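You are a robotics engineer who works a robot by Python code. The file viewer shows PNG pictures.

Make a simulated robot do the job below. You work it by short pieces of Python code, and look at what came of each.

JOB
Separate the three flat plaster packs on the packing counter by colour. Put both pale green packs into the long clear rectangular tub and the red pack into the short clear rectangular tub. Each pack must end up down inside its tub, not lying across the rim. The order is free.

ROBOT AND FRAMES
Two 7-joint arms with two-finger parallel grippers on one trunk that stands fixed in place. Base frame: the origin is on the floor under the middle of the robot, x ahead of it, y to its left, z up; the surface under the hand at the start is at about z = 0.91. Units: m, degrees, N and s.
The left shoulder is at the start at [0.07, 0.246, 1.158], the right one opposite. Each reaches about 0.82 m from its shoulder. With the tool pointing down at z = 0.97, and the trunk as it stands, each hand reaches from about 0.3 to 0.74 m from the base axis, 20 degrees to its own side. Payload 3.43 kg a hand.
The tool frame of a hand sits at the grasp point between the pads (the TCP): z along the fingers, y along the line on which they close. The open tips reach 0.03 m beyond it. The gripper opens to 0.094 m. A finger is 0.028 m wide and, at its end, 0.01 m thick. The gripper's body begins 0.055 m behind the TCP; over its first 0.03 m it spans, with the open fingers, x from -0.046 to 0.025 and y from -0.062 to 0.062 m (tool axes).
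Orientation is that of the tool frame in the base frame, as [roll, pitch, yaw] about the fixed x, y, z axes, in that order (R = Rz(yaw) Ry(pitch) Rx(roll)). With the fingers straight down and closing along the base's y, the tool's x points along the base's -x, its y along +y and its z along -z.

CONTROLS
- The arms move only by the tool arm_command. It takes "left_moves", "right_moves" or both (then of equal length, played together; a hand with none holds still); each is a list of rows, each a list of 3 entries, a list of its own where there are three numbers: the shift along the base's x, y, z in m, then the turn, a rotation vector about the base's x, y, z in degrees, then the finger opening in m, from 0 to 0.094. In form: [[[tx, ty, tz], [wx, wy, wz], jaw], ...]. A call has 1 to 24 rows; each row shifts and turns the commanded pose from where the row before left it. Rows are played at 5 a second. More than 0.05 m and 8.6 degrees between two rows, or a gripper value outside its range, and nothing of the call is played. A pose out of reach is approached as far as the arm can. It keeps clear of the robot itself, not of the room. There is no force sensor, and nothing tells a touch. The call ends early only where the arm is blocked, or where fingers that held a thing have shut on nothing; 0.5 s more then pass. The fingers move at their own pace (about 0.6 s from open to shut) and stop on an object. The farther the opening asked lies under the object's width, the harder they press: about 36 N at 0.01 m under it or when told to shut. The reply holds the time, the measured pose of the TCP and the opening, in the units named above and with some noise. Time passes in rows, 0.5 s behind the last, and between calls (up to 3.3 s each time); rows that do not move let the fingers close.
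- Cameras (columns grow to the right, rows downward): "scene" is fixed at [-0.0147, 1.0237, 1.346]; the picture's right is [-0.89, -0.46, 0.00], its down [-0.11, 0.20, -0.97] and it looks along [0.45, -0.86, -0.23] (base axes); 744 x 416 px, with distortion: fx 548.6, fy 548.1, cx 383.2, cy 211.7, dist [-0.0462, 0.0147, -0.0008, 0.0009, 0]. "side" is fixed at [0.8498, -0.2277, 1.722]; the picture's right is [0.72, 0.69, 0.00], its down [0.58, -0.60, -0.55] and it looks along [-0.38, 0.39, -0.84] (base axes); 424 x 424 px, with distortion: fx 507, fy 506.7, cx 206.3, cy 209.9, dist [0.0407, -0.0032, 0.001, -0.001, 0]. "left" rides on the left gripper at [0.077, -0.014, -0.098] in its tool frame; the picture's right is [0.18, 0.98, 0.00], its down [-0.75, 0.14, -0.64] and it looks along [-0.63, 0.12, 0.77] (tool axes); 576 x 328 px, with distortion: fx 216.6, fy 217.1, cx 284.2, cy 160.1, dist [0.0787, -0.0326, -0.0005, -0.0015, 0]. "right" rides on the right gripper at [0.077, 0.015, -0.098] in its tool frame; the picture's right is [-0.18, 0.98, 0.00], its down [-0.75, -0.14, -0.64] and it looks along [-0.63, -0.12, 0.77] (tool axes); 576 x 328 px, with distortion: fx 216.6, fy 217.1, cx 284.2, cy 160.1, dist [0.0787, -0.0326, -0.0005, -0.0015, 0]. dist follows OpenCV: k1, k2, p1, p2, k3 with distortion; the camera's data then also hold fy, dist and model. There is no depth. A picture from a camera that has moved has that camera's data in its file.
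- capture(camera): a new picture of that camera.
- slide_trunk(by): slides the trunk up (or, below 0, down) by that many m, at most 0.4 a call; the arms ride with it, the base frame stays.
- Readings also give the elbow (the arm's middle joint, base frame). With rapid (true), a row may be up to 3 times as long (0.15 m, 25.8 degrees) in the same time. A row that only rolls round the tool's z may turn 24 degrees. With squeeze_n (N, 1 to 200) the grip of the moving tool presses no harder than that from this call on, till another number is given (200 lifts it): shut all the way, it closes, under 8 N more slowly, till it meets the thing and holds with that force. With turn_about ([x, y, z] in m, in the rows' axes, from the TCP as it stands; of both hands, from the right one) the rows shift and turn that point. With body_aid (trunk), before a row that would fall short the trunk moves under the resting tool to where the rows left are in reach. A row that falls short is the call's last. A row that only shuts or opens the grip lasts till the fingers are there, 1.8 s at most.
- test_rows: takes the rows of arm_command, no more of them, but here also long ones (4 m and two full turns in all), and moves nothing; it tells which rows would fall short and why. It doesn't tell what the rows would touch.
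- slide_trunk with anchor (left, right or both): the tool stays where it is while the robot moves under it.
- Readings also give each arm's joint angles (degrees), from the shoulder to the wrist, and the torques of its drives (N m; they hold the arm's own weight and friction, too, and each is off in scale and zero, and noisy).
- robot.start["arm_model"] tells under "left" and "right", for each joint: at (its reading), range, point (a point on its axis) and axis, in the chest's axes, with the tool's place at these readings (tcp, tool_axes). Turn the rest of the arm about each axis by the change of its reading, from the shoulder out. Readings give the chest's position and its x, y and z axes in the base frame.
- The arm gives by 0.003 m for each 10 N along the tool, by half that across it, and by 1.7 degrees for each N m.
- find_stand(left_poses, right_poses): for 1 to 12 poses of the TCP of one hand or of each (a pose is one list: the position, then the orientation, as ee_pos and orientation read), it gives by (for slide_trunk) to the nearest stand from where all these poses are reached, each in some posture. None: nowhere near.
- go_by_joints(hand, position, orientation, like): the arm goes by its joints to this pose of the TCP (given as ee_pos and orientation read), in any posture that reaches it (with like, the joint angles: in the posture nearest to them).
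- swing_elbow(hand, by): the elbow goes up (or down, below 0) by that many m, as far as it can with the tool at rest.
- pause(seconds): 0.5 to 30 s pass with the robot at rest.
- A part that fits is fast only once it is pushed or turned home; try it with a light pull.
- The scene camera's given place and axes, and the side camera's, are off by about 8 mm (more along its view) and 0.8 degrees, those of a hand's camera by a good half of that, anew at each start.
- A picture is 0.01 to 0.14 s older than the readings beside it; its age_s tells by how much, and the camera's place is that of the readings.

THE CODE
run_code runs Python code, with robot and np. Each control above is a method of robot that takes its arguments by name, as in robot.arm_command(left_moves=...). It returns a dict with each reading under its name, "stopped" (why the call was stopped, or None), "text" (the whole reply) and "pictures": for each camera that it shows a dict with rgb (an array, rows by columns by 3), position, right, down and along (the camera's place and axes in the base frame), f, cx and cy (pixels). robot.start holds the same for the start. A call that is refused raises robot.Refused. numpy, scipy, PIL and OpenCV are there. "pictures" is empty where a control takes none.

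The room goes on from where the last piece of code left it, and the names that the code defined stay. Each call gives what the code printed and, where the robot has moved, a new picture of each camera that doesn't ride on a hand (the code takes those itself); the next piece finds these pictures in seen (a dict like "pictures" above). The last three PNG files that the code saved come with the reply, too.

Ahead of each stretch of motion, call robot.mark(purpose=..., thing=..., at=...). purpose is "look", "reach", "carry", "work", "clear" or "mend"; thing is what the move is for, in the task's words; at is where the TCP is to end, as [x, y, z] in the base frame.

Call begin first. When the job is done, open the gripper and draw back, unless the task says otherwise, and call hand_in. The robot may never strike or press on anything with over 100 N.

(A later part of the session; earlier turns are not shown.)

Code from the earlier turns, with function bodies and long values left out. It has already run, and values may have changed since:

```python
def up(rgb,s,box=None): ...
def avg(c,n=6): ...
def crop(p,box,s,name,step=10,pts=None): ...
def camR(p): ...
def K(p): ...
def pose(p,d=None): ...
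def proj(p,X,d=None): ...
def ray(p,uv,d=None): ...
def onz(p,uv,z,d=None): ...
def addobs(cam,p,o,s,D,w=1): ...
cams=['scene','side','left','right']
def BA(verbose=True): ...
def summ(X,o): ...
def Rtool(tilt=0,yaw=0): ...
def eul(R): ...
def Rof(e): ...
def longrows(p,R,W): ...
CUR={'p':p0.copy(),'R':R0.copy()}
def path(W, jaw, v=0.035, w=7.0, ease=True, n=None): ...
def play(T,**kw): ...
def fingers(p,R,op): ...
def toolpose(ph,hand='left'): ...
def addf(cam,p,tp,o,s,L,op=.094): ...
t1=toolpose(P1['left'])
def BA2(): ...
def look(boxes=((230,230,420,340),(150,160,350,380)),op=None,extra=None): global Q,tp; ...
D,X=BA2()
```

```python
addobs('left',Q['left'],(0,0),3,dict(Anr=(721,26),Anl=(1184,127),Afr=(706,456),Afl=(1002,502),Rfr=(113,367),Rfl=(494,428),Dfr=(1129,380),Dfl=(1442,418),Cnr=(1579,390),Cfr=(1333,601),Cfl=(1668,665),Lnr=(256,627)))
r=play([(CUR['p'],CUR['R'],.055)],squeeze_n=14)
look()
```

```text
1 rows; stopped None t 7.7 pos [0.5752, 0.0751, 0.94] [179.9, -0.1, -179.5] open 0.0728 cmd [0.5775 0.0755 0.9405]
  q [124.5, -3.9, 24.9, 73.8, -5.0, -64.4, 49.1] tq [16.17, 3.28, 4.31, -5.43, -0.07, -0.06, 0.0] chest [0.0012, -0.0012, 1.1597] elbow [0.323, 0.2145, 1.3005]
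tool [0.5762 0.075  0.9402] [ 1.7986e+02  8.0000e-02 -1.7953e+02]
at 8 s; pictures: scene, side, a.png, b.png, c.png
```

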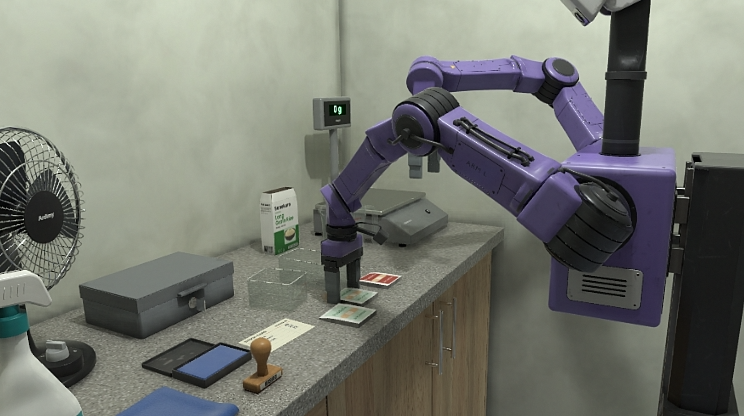

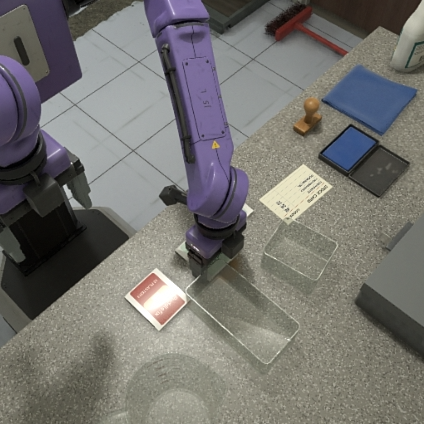

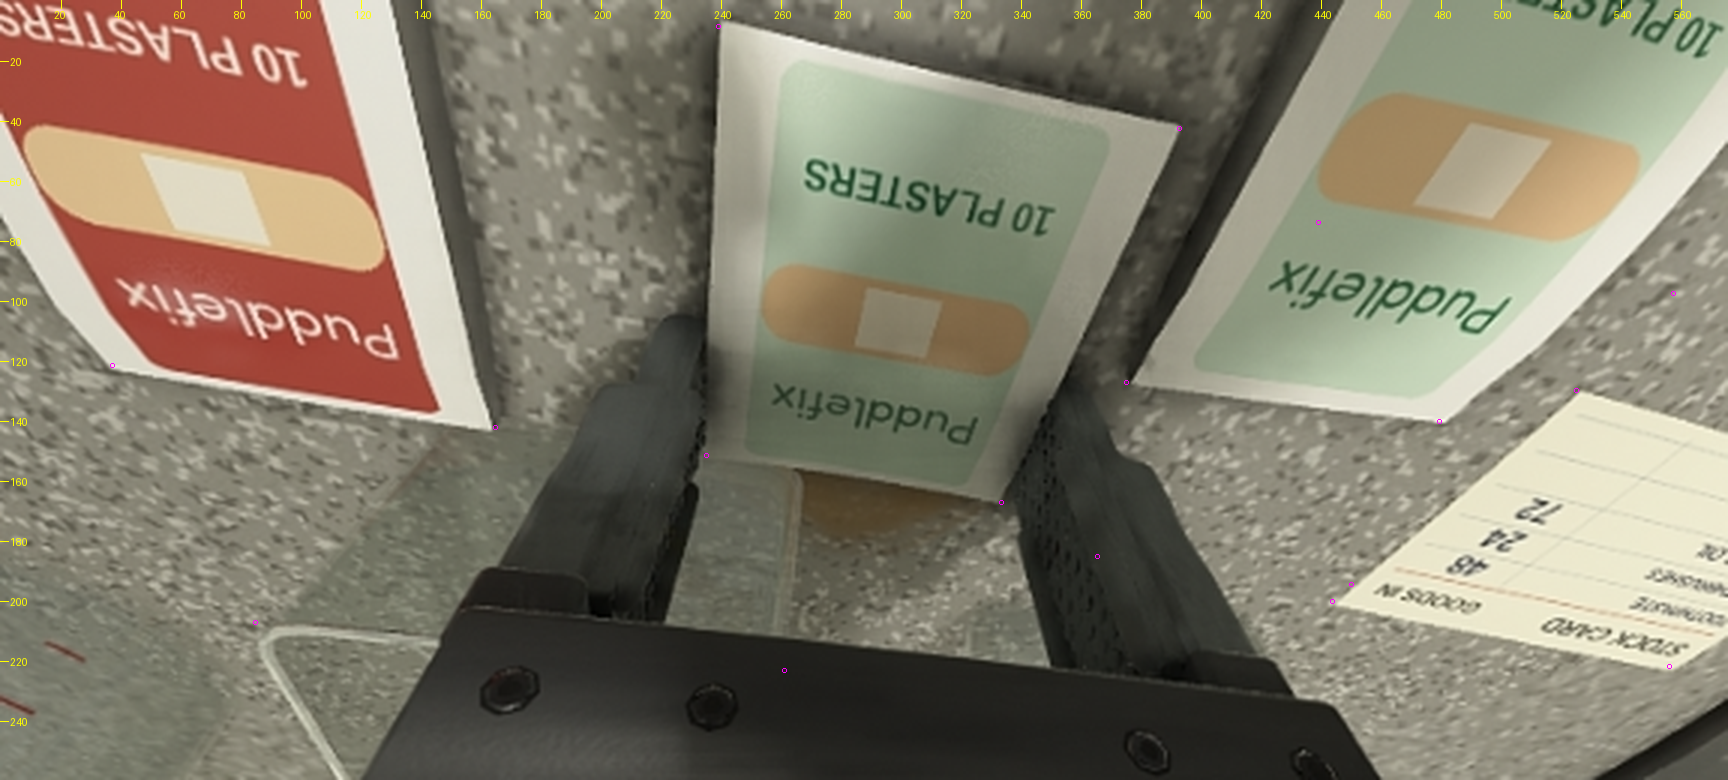

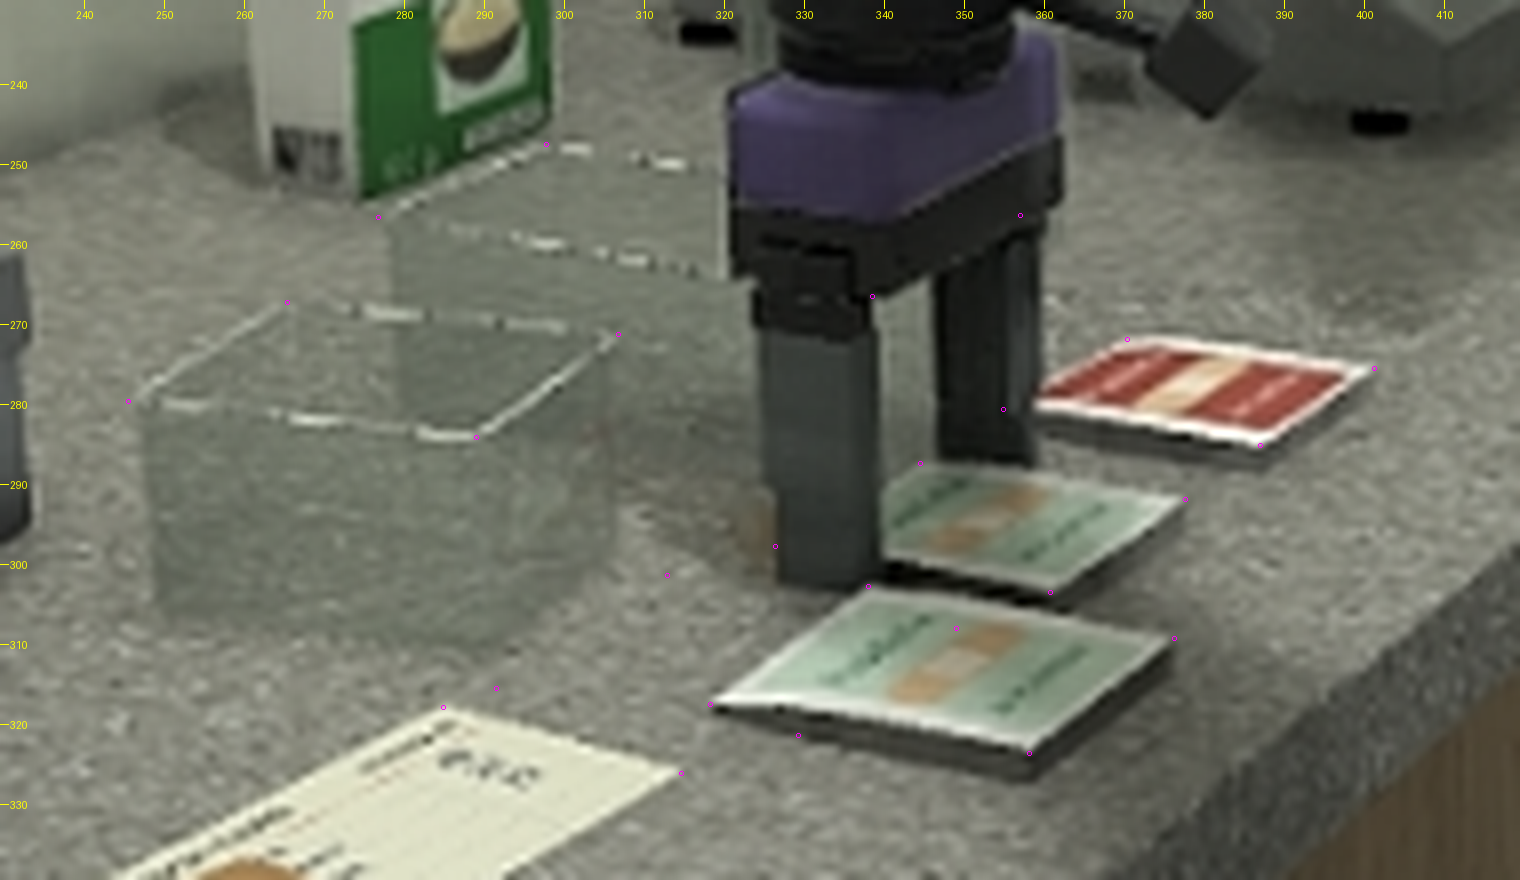

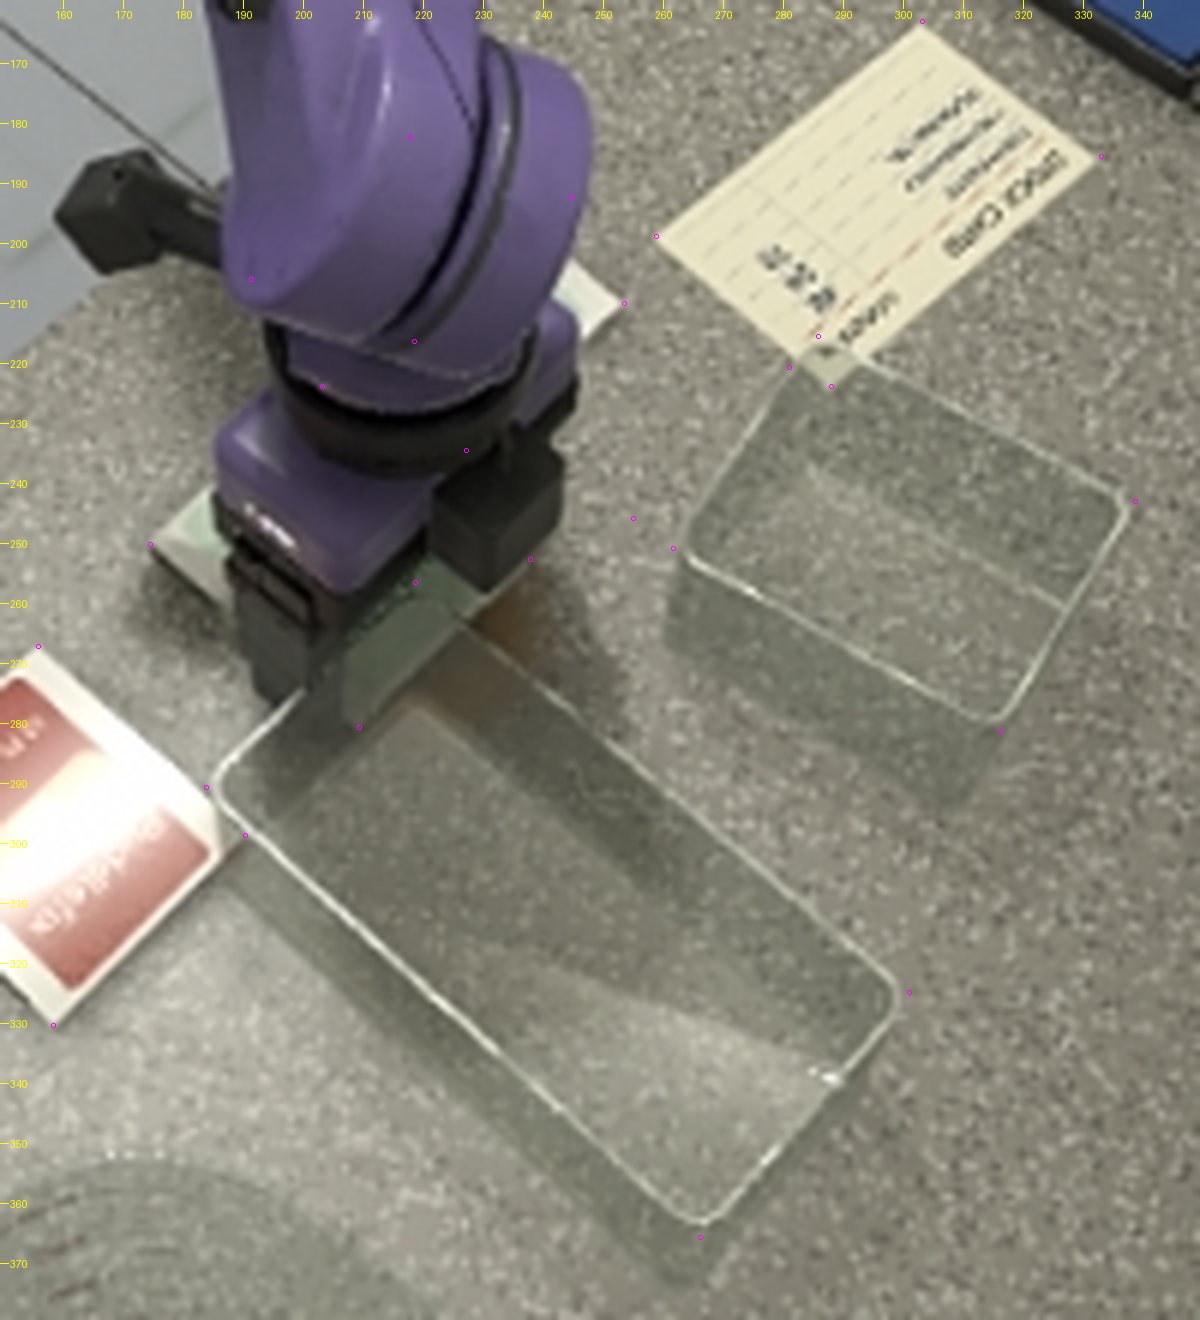

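```python
def packpts(xn,xf,w=.0745):
    return np.array([[x,y,z] for x in np.linspace(xf,xn,18) for y in np.linspace(-w/2,w/2,16) for z in (.023,.032)])
def fingpts(op):
    return np.array([[x,s*(op/2+y),z] for s in(-1,1) for x in np.linspace(-.014,.014,6) for z in np.linspace(-.055,.03,18) for y in ((0,.005,.01) if z>.006 else (0,.006,.012,.018))])
def tubd(o,pts):
    a={k:X[o+k] for k in ['nr','nl','fr','fl']}
    c=np.mean(list(a.values()),0); u=(a['fr']+a['fl']-a['nr']-a['nl'])/2; v=(a['nl']+a['fl']-a['nr']-a['fr'])/2
    L,Wd=np.linalg.norm(u),np.linalg.norm(v); u=u/L; v=np.cross([0,0,1],u)
    q=np.c_[np.abs((pts-c)@u)-L/2,np.abs((pts-c)@v)-Wd/2]
    d2=np.abs(np.linalg.norm(np.maximum(q,0),axis=1)+np.minimum(q.max(1),0))
    return np.hypot(d2,np.maximum(pts[:,2]-c[2],0)).min()
def check(T,pts):
    prev=CUR['p'],CUR['R']; out=[]
    for p,R,j in T:
        m=[]
        for t in (.25,.5,.75,1):
            Wp=(1-t)*(prev[0]+pts@prev[1].T)+t*(p+pts@R.T); m.append([tubd('L',Wp),tubd('S',Wp),Wp[:,2].min()])
        m=np.min(m,0); out.append(m); prev=p,R
        print(p.round(3),np.round(m,4))
    return np.array(out)
held=np.r_[packpts(.064,-.021),fingpts(.073)]
T=path([([.562,.074,.98],Rtool(0,.3)),([.558,.066,1.055],Rtool(12,.3)),([.685,.0218,1.08],Rtool(48,.3)),([.690,.0218,1.053],Rtool(50,.3))],.055,v=.028,w=7.5)
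c=check(T,held)
assert c[2:,:2].min()>.006
robot.mark(purpose='carry',thing='pale green plaster pack into the long clear tub',at=[.689,.021,1.005])
r=play(T)
look()
```

```text
[0.574 0.075 0.951] [0.     0.0441 0.9111]
[0.567 0.074 0.972] [0.0034 0.0484 0.9238]
[0.562 0.072 0.999] [0.0089 0.0541 0.945 ]
[0.56  0.069 1.026] [0.013  0.0575 0.9689]
[0.574 0.062 1.048] [0.0342 0.0631 0.9898]
[0.595 0.053 1.06 ] [0.0508 0.0687 1.0023]
[0.62  0.045 1.067] [0.0413 0.0721 1.0067]
[0.646 0.036 1.071] [0.0368 0.0652 1.007 ]
[0.671 0.027 1.07 ] [0.0322 0.0619 1.0024]
[0.686 0.022 1.061] [0.0221 0.0641 0.9921]
[0.69  0.022 1.053] [0.0137 0.066  0.9834]
11 rows; stopped None t 11.1 pos [0.6878, 0.0213, 1.0508] [-179.9, 49.9, -179.8] open 0.0728 cmd [0.69   0.0218 1.053 ]
  q [130.9, -6.0, 31.9, 77.7, -77.8, -37.7, 97.2] tq [16.12, 4.41, 4.35, -6.39, -0.35, -0.2, 0.04] chest [0.0005, 0.0003, 1.1584] elbow [0.2996, 0.1986, 1.3267]
tool [0.6879 0.0219 1.0525] [ 179.98   49.87 -179.78]
at 11 s; pictures: scene, side, a.png, b.png, c.png
```

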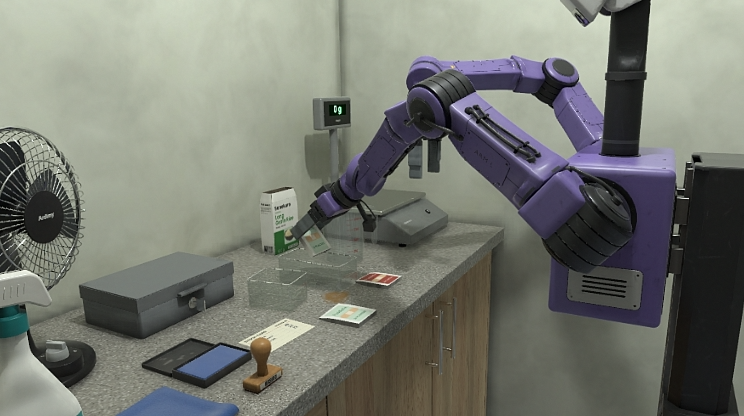

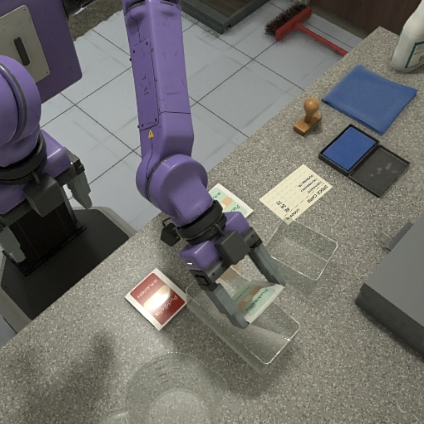

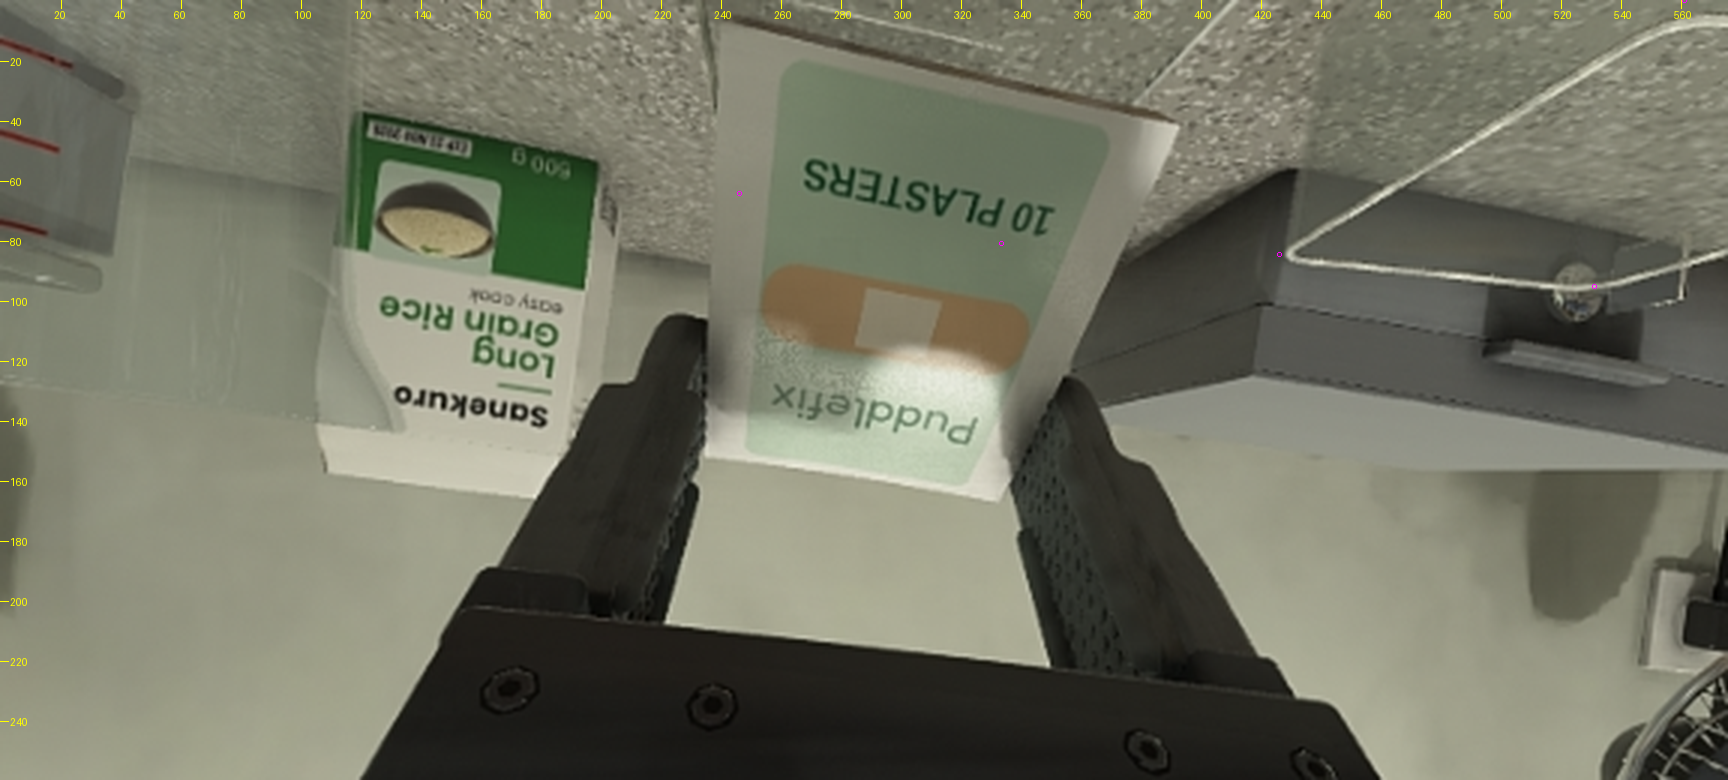

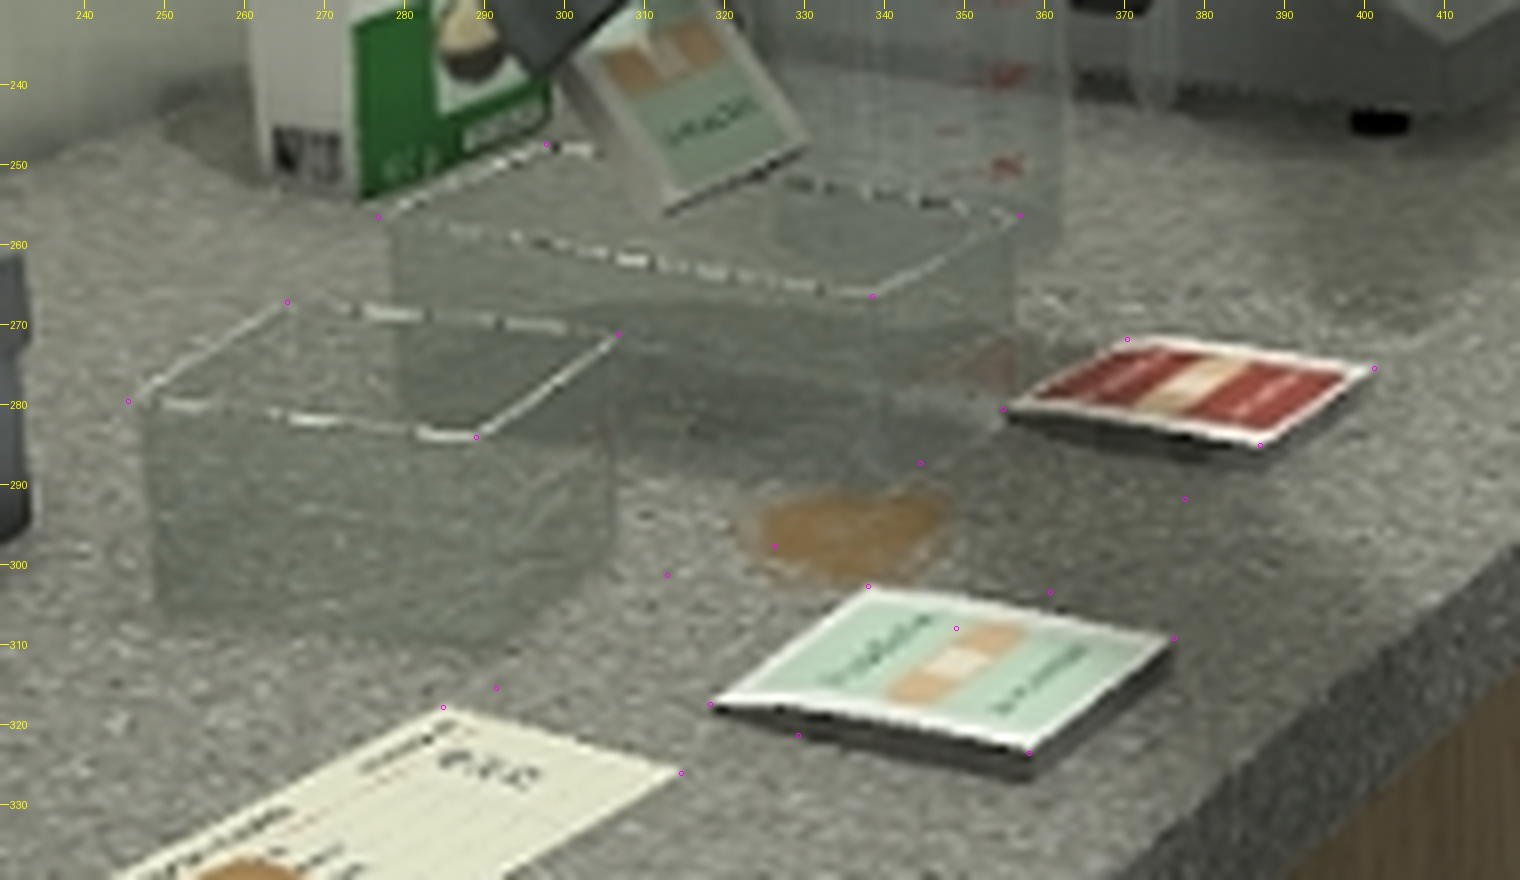

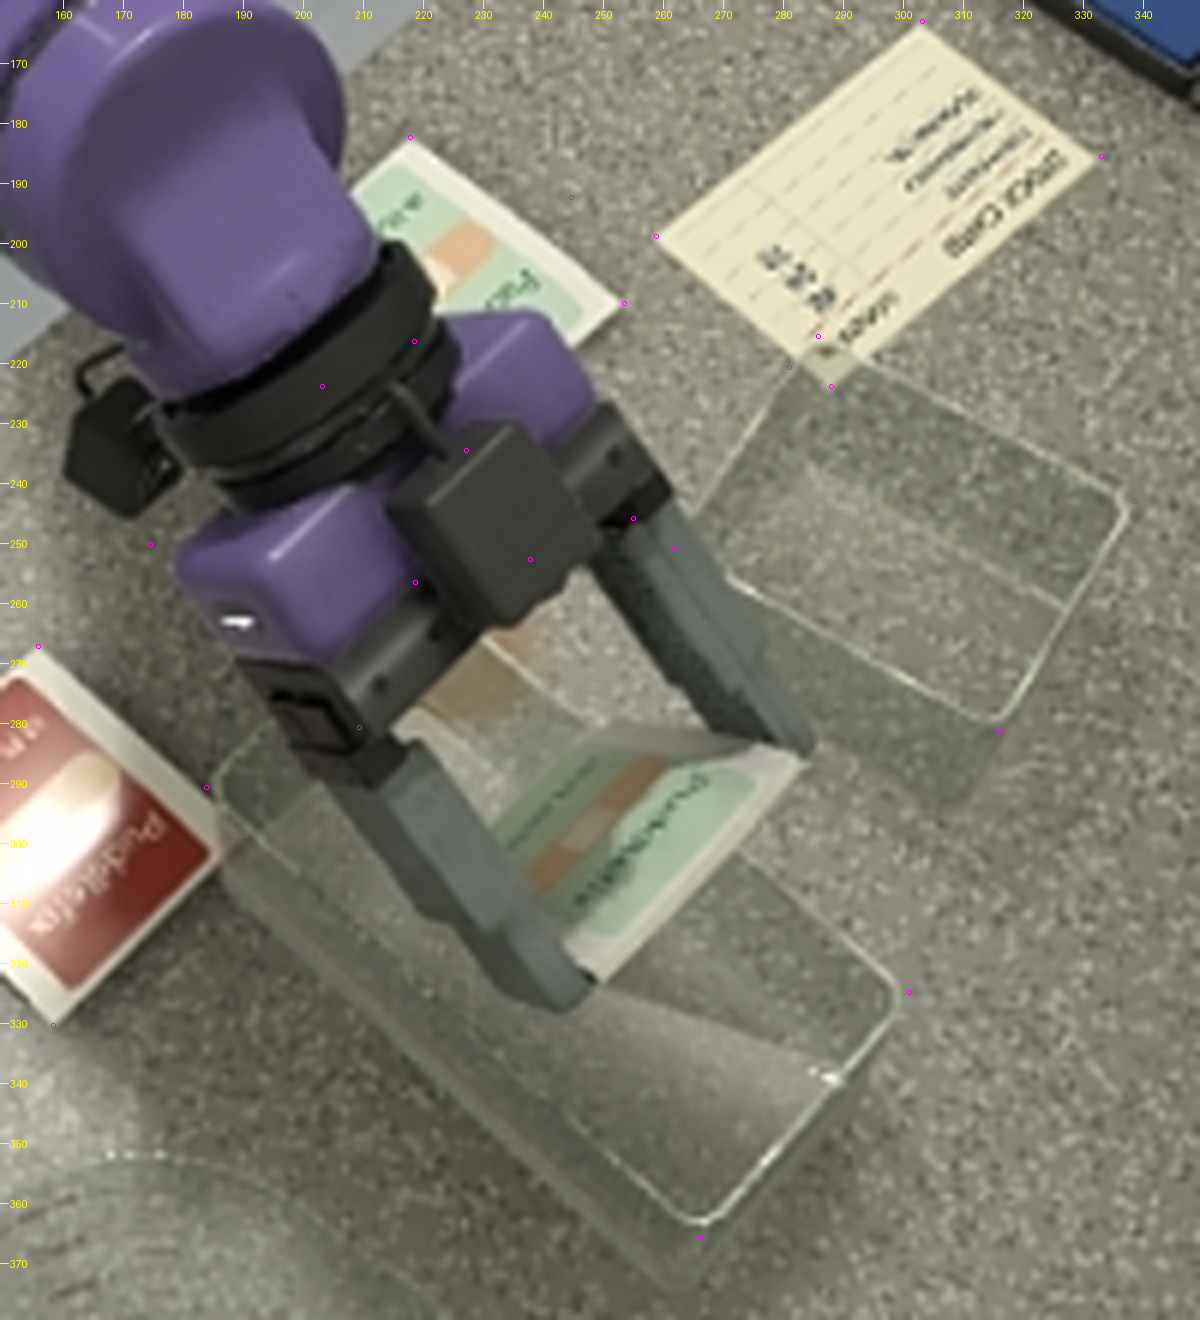

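```python
def c2p(v,o=(0,0),s=3): return (o[0]+v[0]/s-.5,o[1]+v[1]/s-.5)
def ontool(uv,zt):
    c,v=ray(Q['left'],uv,D['left']); n=tp[1][:,2]; return c+v*((tp[0]+n*zt-c)@n)/(v@n)
for v in [(708,10),(716,100),(1230,2),(1150,85),(1290,256),(1450,160),(1640,45)]: print('rim',onz(Q['left'],c2p(v),.9703,D['left']).round(4))
for v in [(720,22),(1181,125)]: print('pack',ontool(c2p(v),.023).round(4))
for v in [(706,456),(1001,502)]: print('pack far',ontool(c2p(v),.026).round(4))
```

```text
rim [ 0.6894 -0.0212  0.9703]
rim [ 0.7185 -0.0224  0.9703]
rim [0.661  0.0628 0.9703]
rim [0.6826 0.0627 0.9703]
rim [0.7392 0.1403 0.9703]
rim [0.6861 0.1304 0.9703]
rim [0.65   0.1238 0.9703]
pack [ 0.664  -0.0146  0.9883]
pack [0.6638 0.0595 0.9885]
pack far [ 0.721  -0.0144  1.0513]
pack far [0.7215 0.0596 1.0522]
at 11 s; pictures: none, as the robot has not moved
```

```python
r=play(path([([.690,.0207,1.04],Rtool(50,.5)),([.690,.0207,1.0055],Rtool(50,.5))],.055,v=.018))
look()
```

```text
5 rows; stopped None t 12.6 pos [0.6885, 0.0193, 1.004] [-180.0, 49.9, -179.4] open 0.0728 cmd [0.69   0.0207 1.0055]
  q [126.7, -9.5, 28.2, 77.1, -84.6, -34.9, 105.7] tq [16.17, 4.27, 3.46, -6.05, -0.49, -0.18, 0.08] chest [0.0005, -0.0004, 1.1572] elbow [0.3139, 0.1865, 1.3061]
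tool [0.6892 0.0193 1.0057] [ 179.83   49.98 -179.5 ]
at 13 s; pictures: scene, side, a.png, b.png, c.png
```

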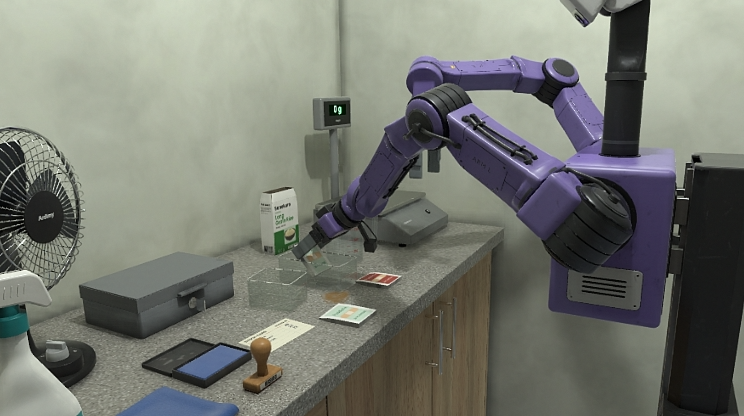

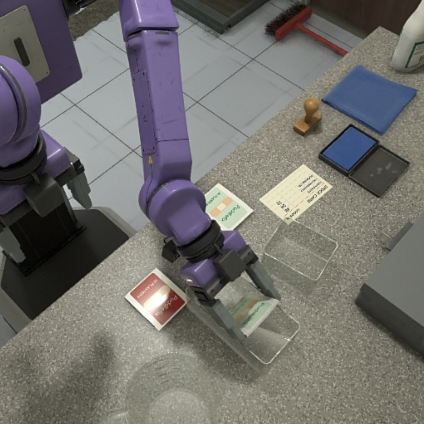

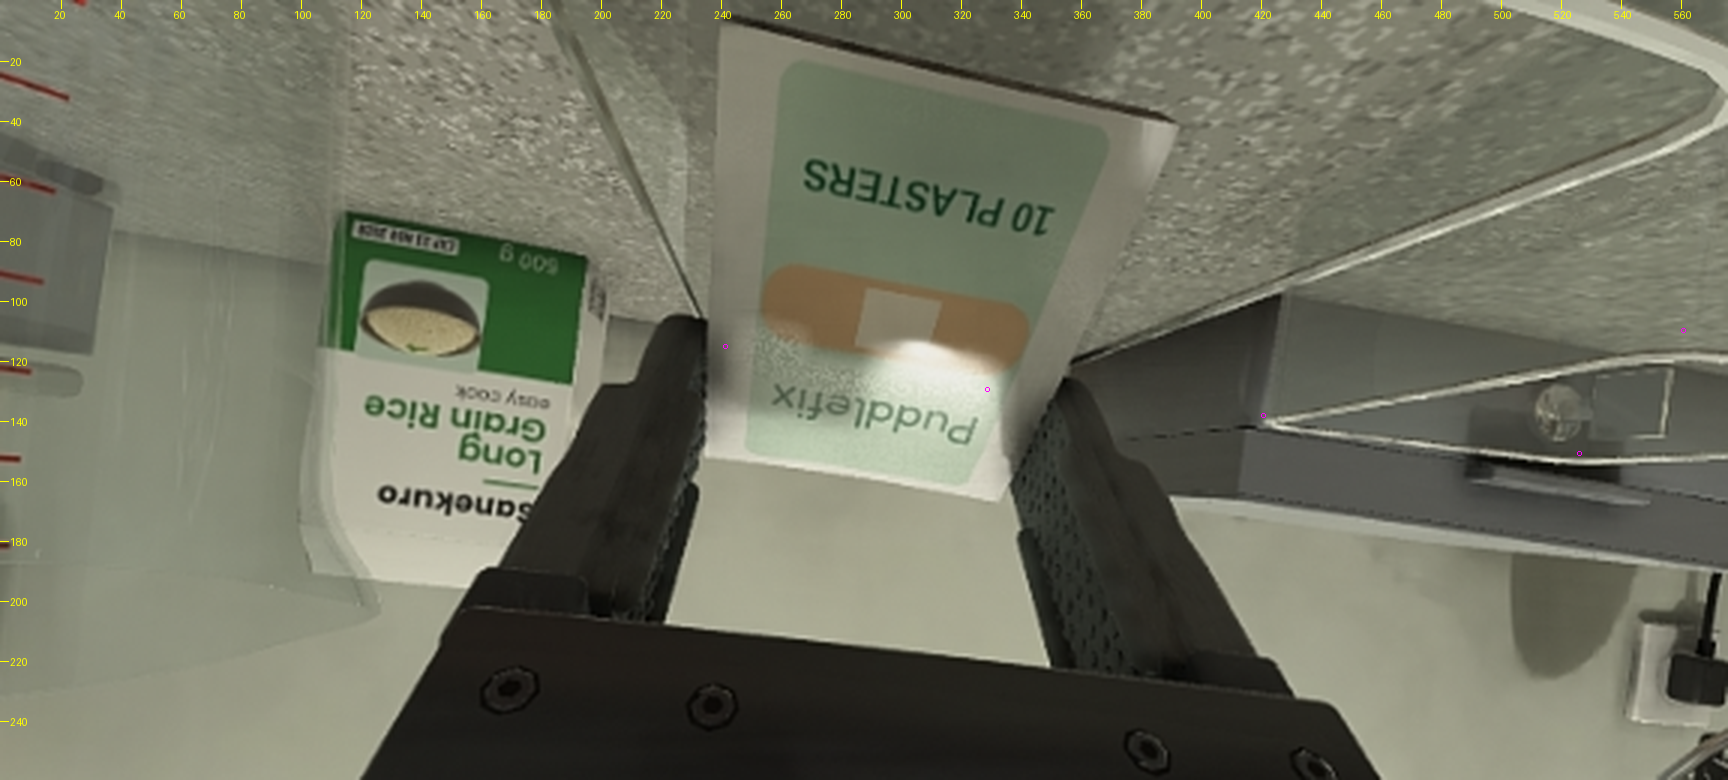

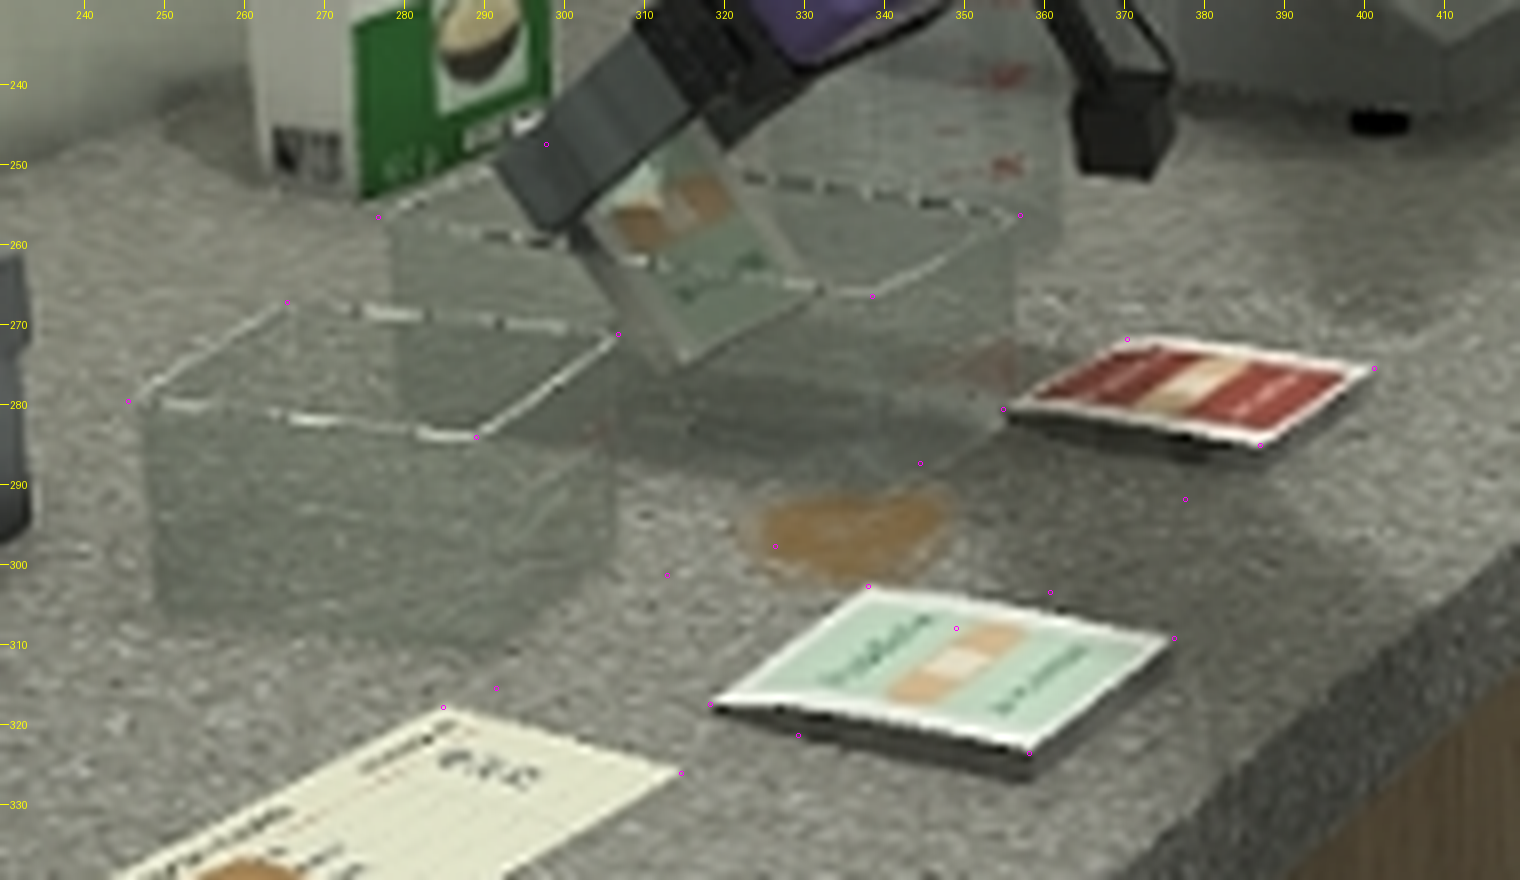

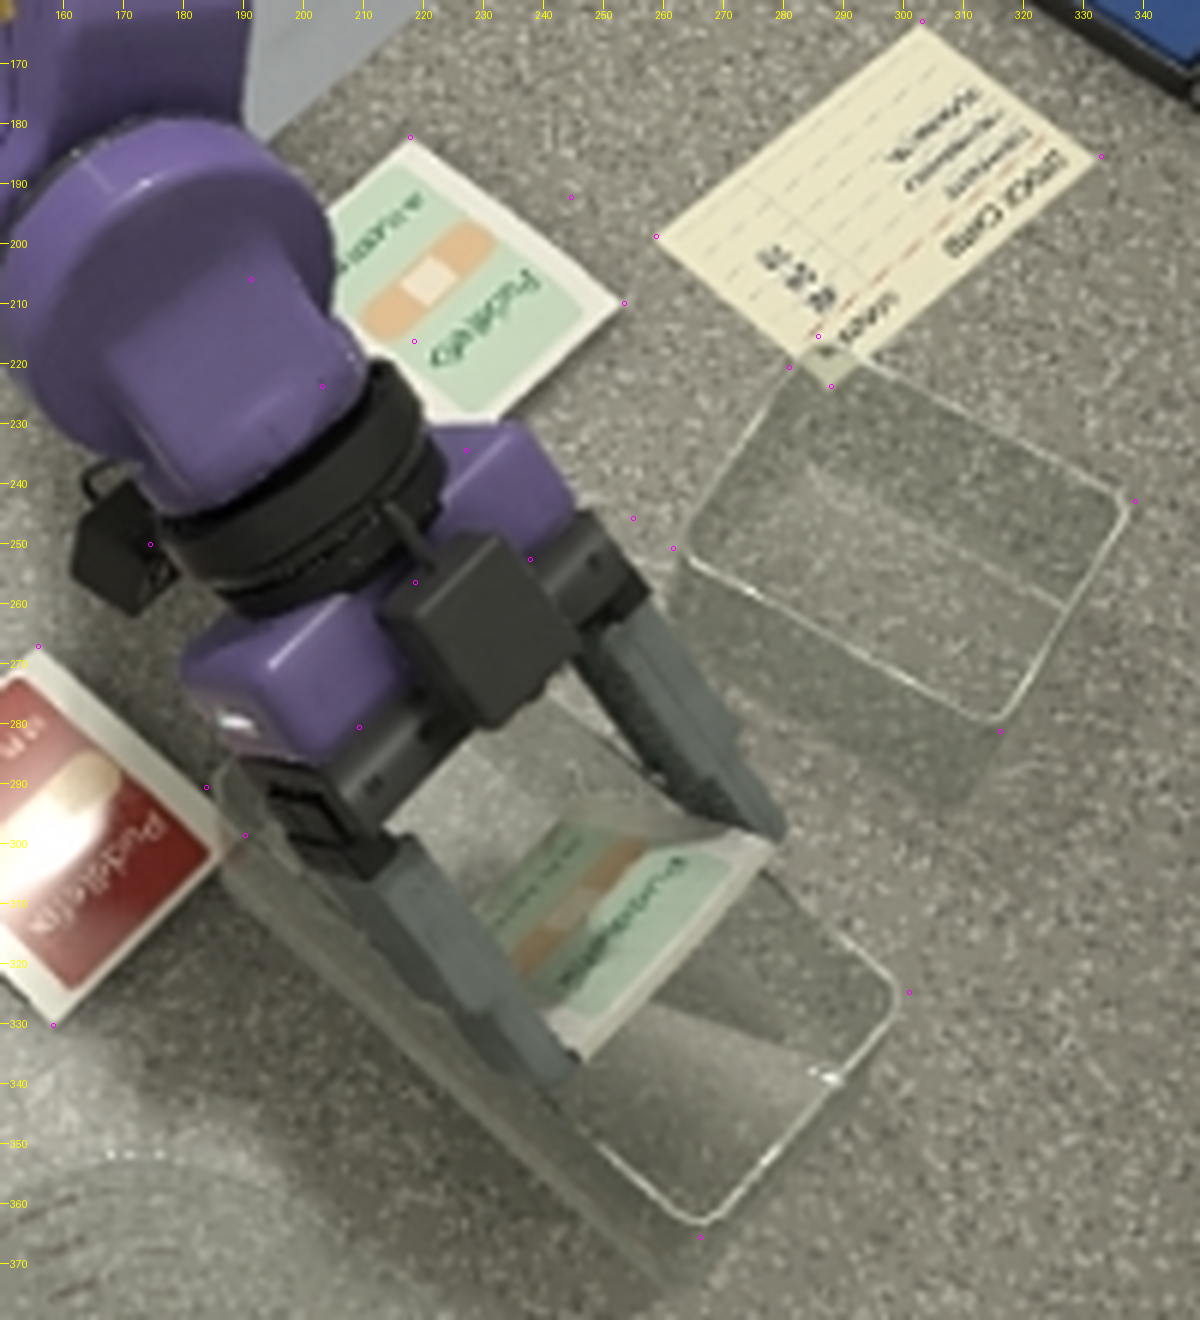

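```python
robot.mark(purpose='clear',thing='pale green plaster pack',at=[.689,.021,1.005])
r=play([(CUR['p'],CUR['R'],.09)])
look()
```

```text
1 rows; stopped None t 13.1 pos [0.6886, 0.0193, 1.0038] [179.9, 49.9, -179.4] open 0.0903 cmd [0.69   0.0207 1.0055]
  q [126.6, -9.6, 28.2, 77.0, -84.6, -35.0, 105.6] tq [16.23, 4.32, 3.87, -5.97, -0.41, -0.25, 0.01] chest [0.0004, -0.0004, 1.1572] elbow [0.3139, 0.1865, 1.3061]
tool [0.6894 0.0192 1.0055] [ 179.82   49.98 -179.51]
at 13 s; pictures: scene, side, a.png, b.png, c.png
```

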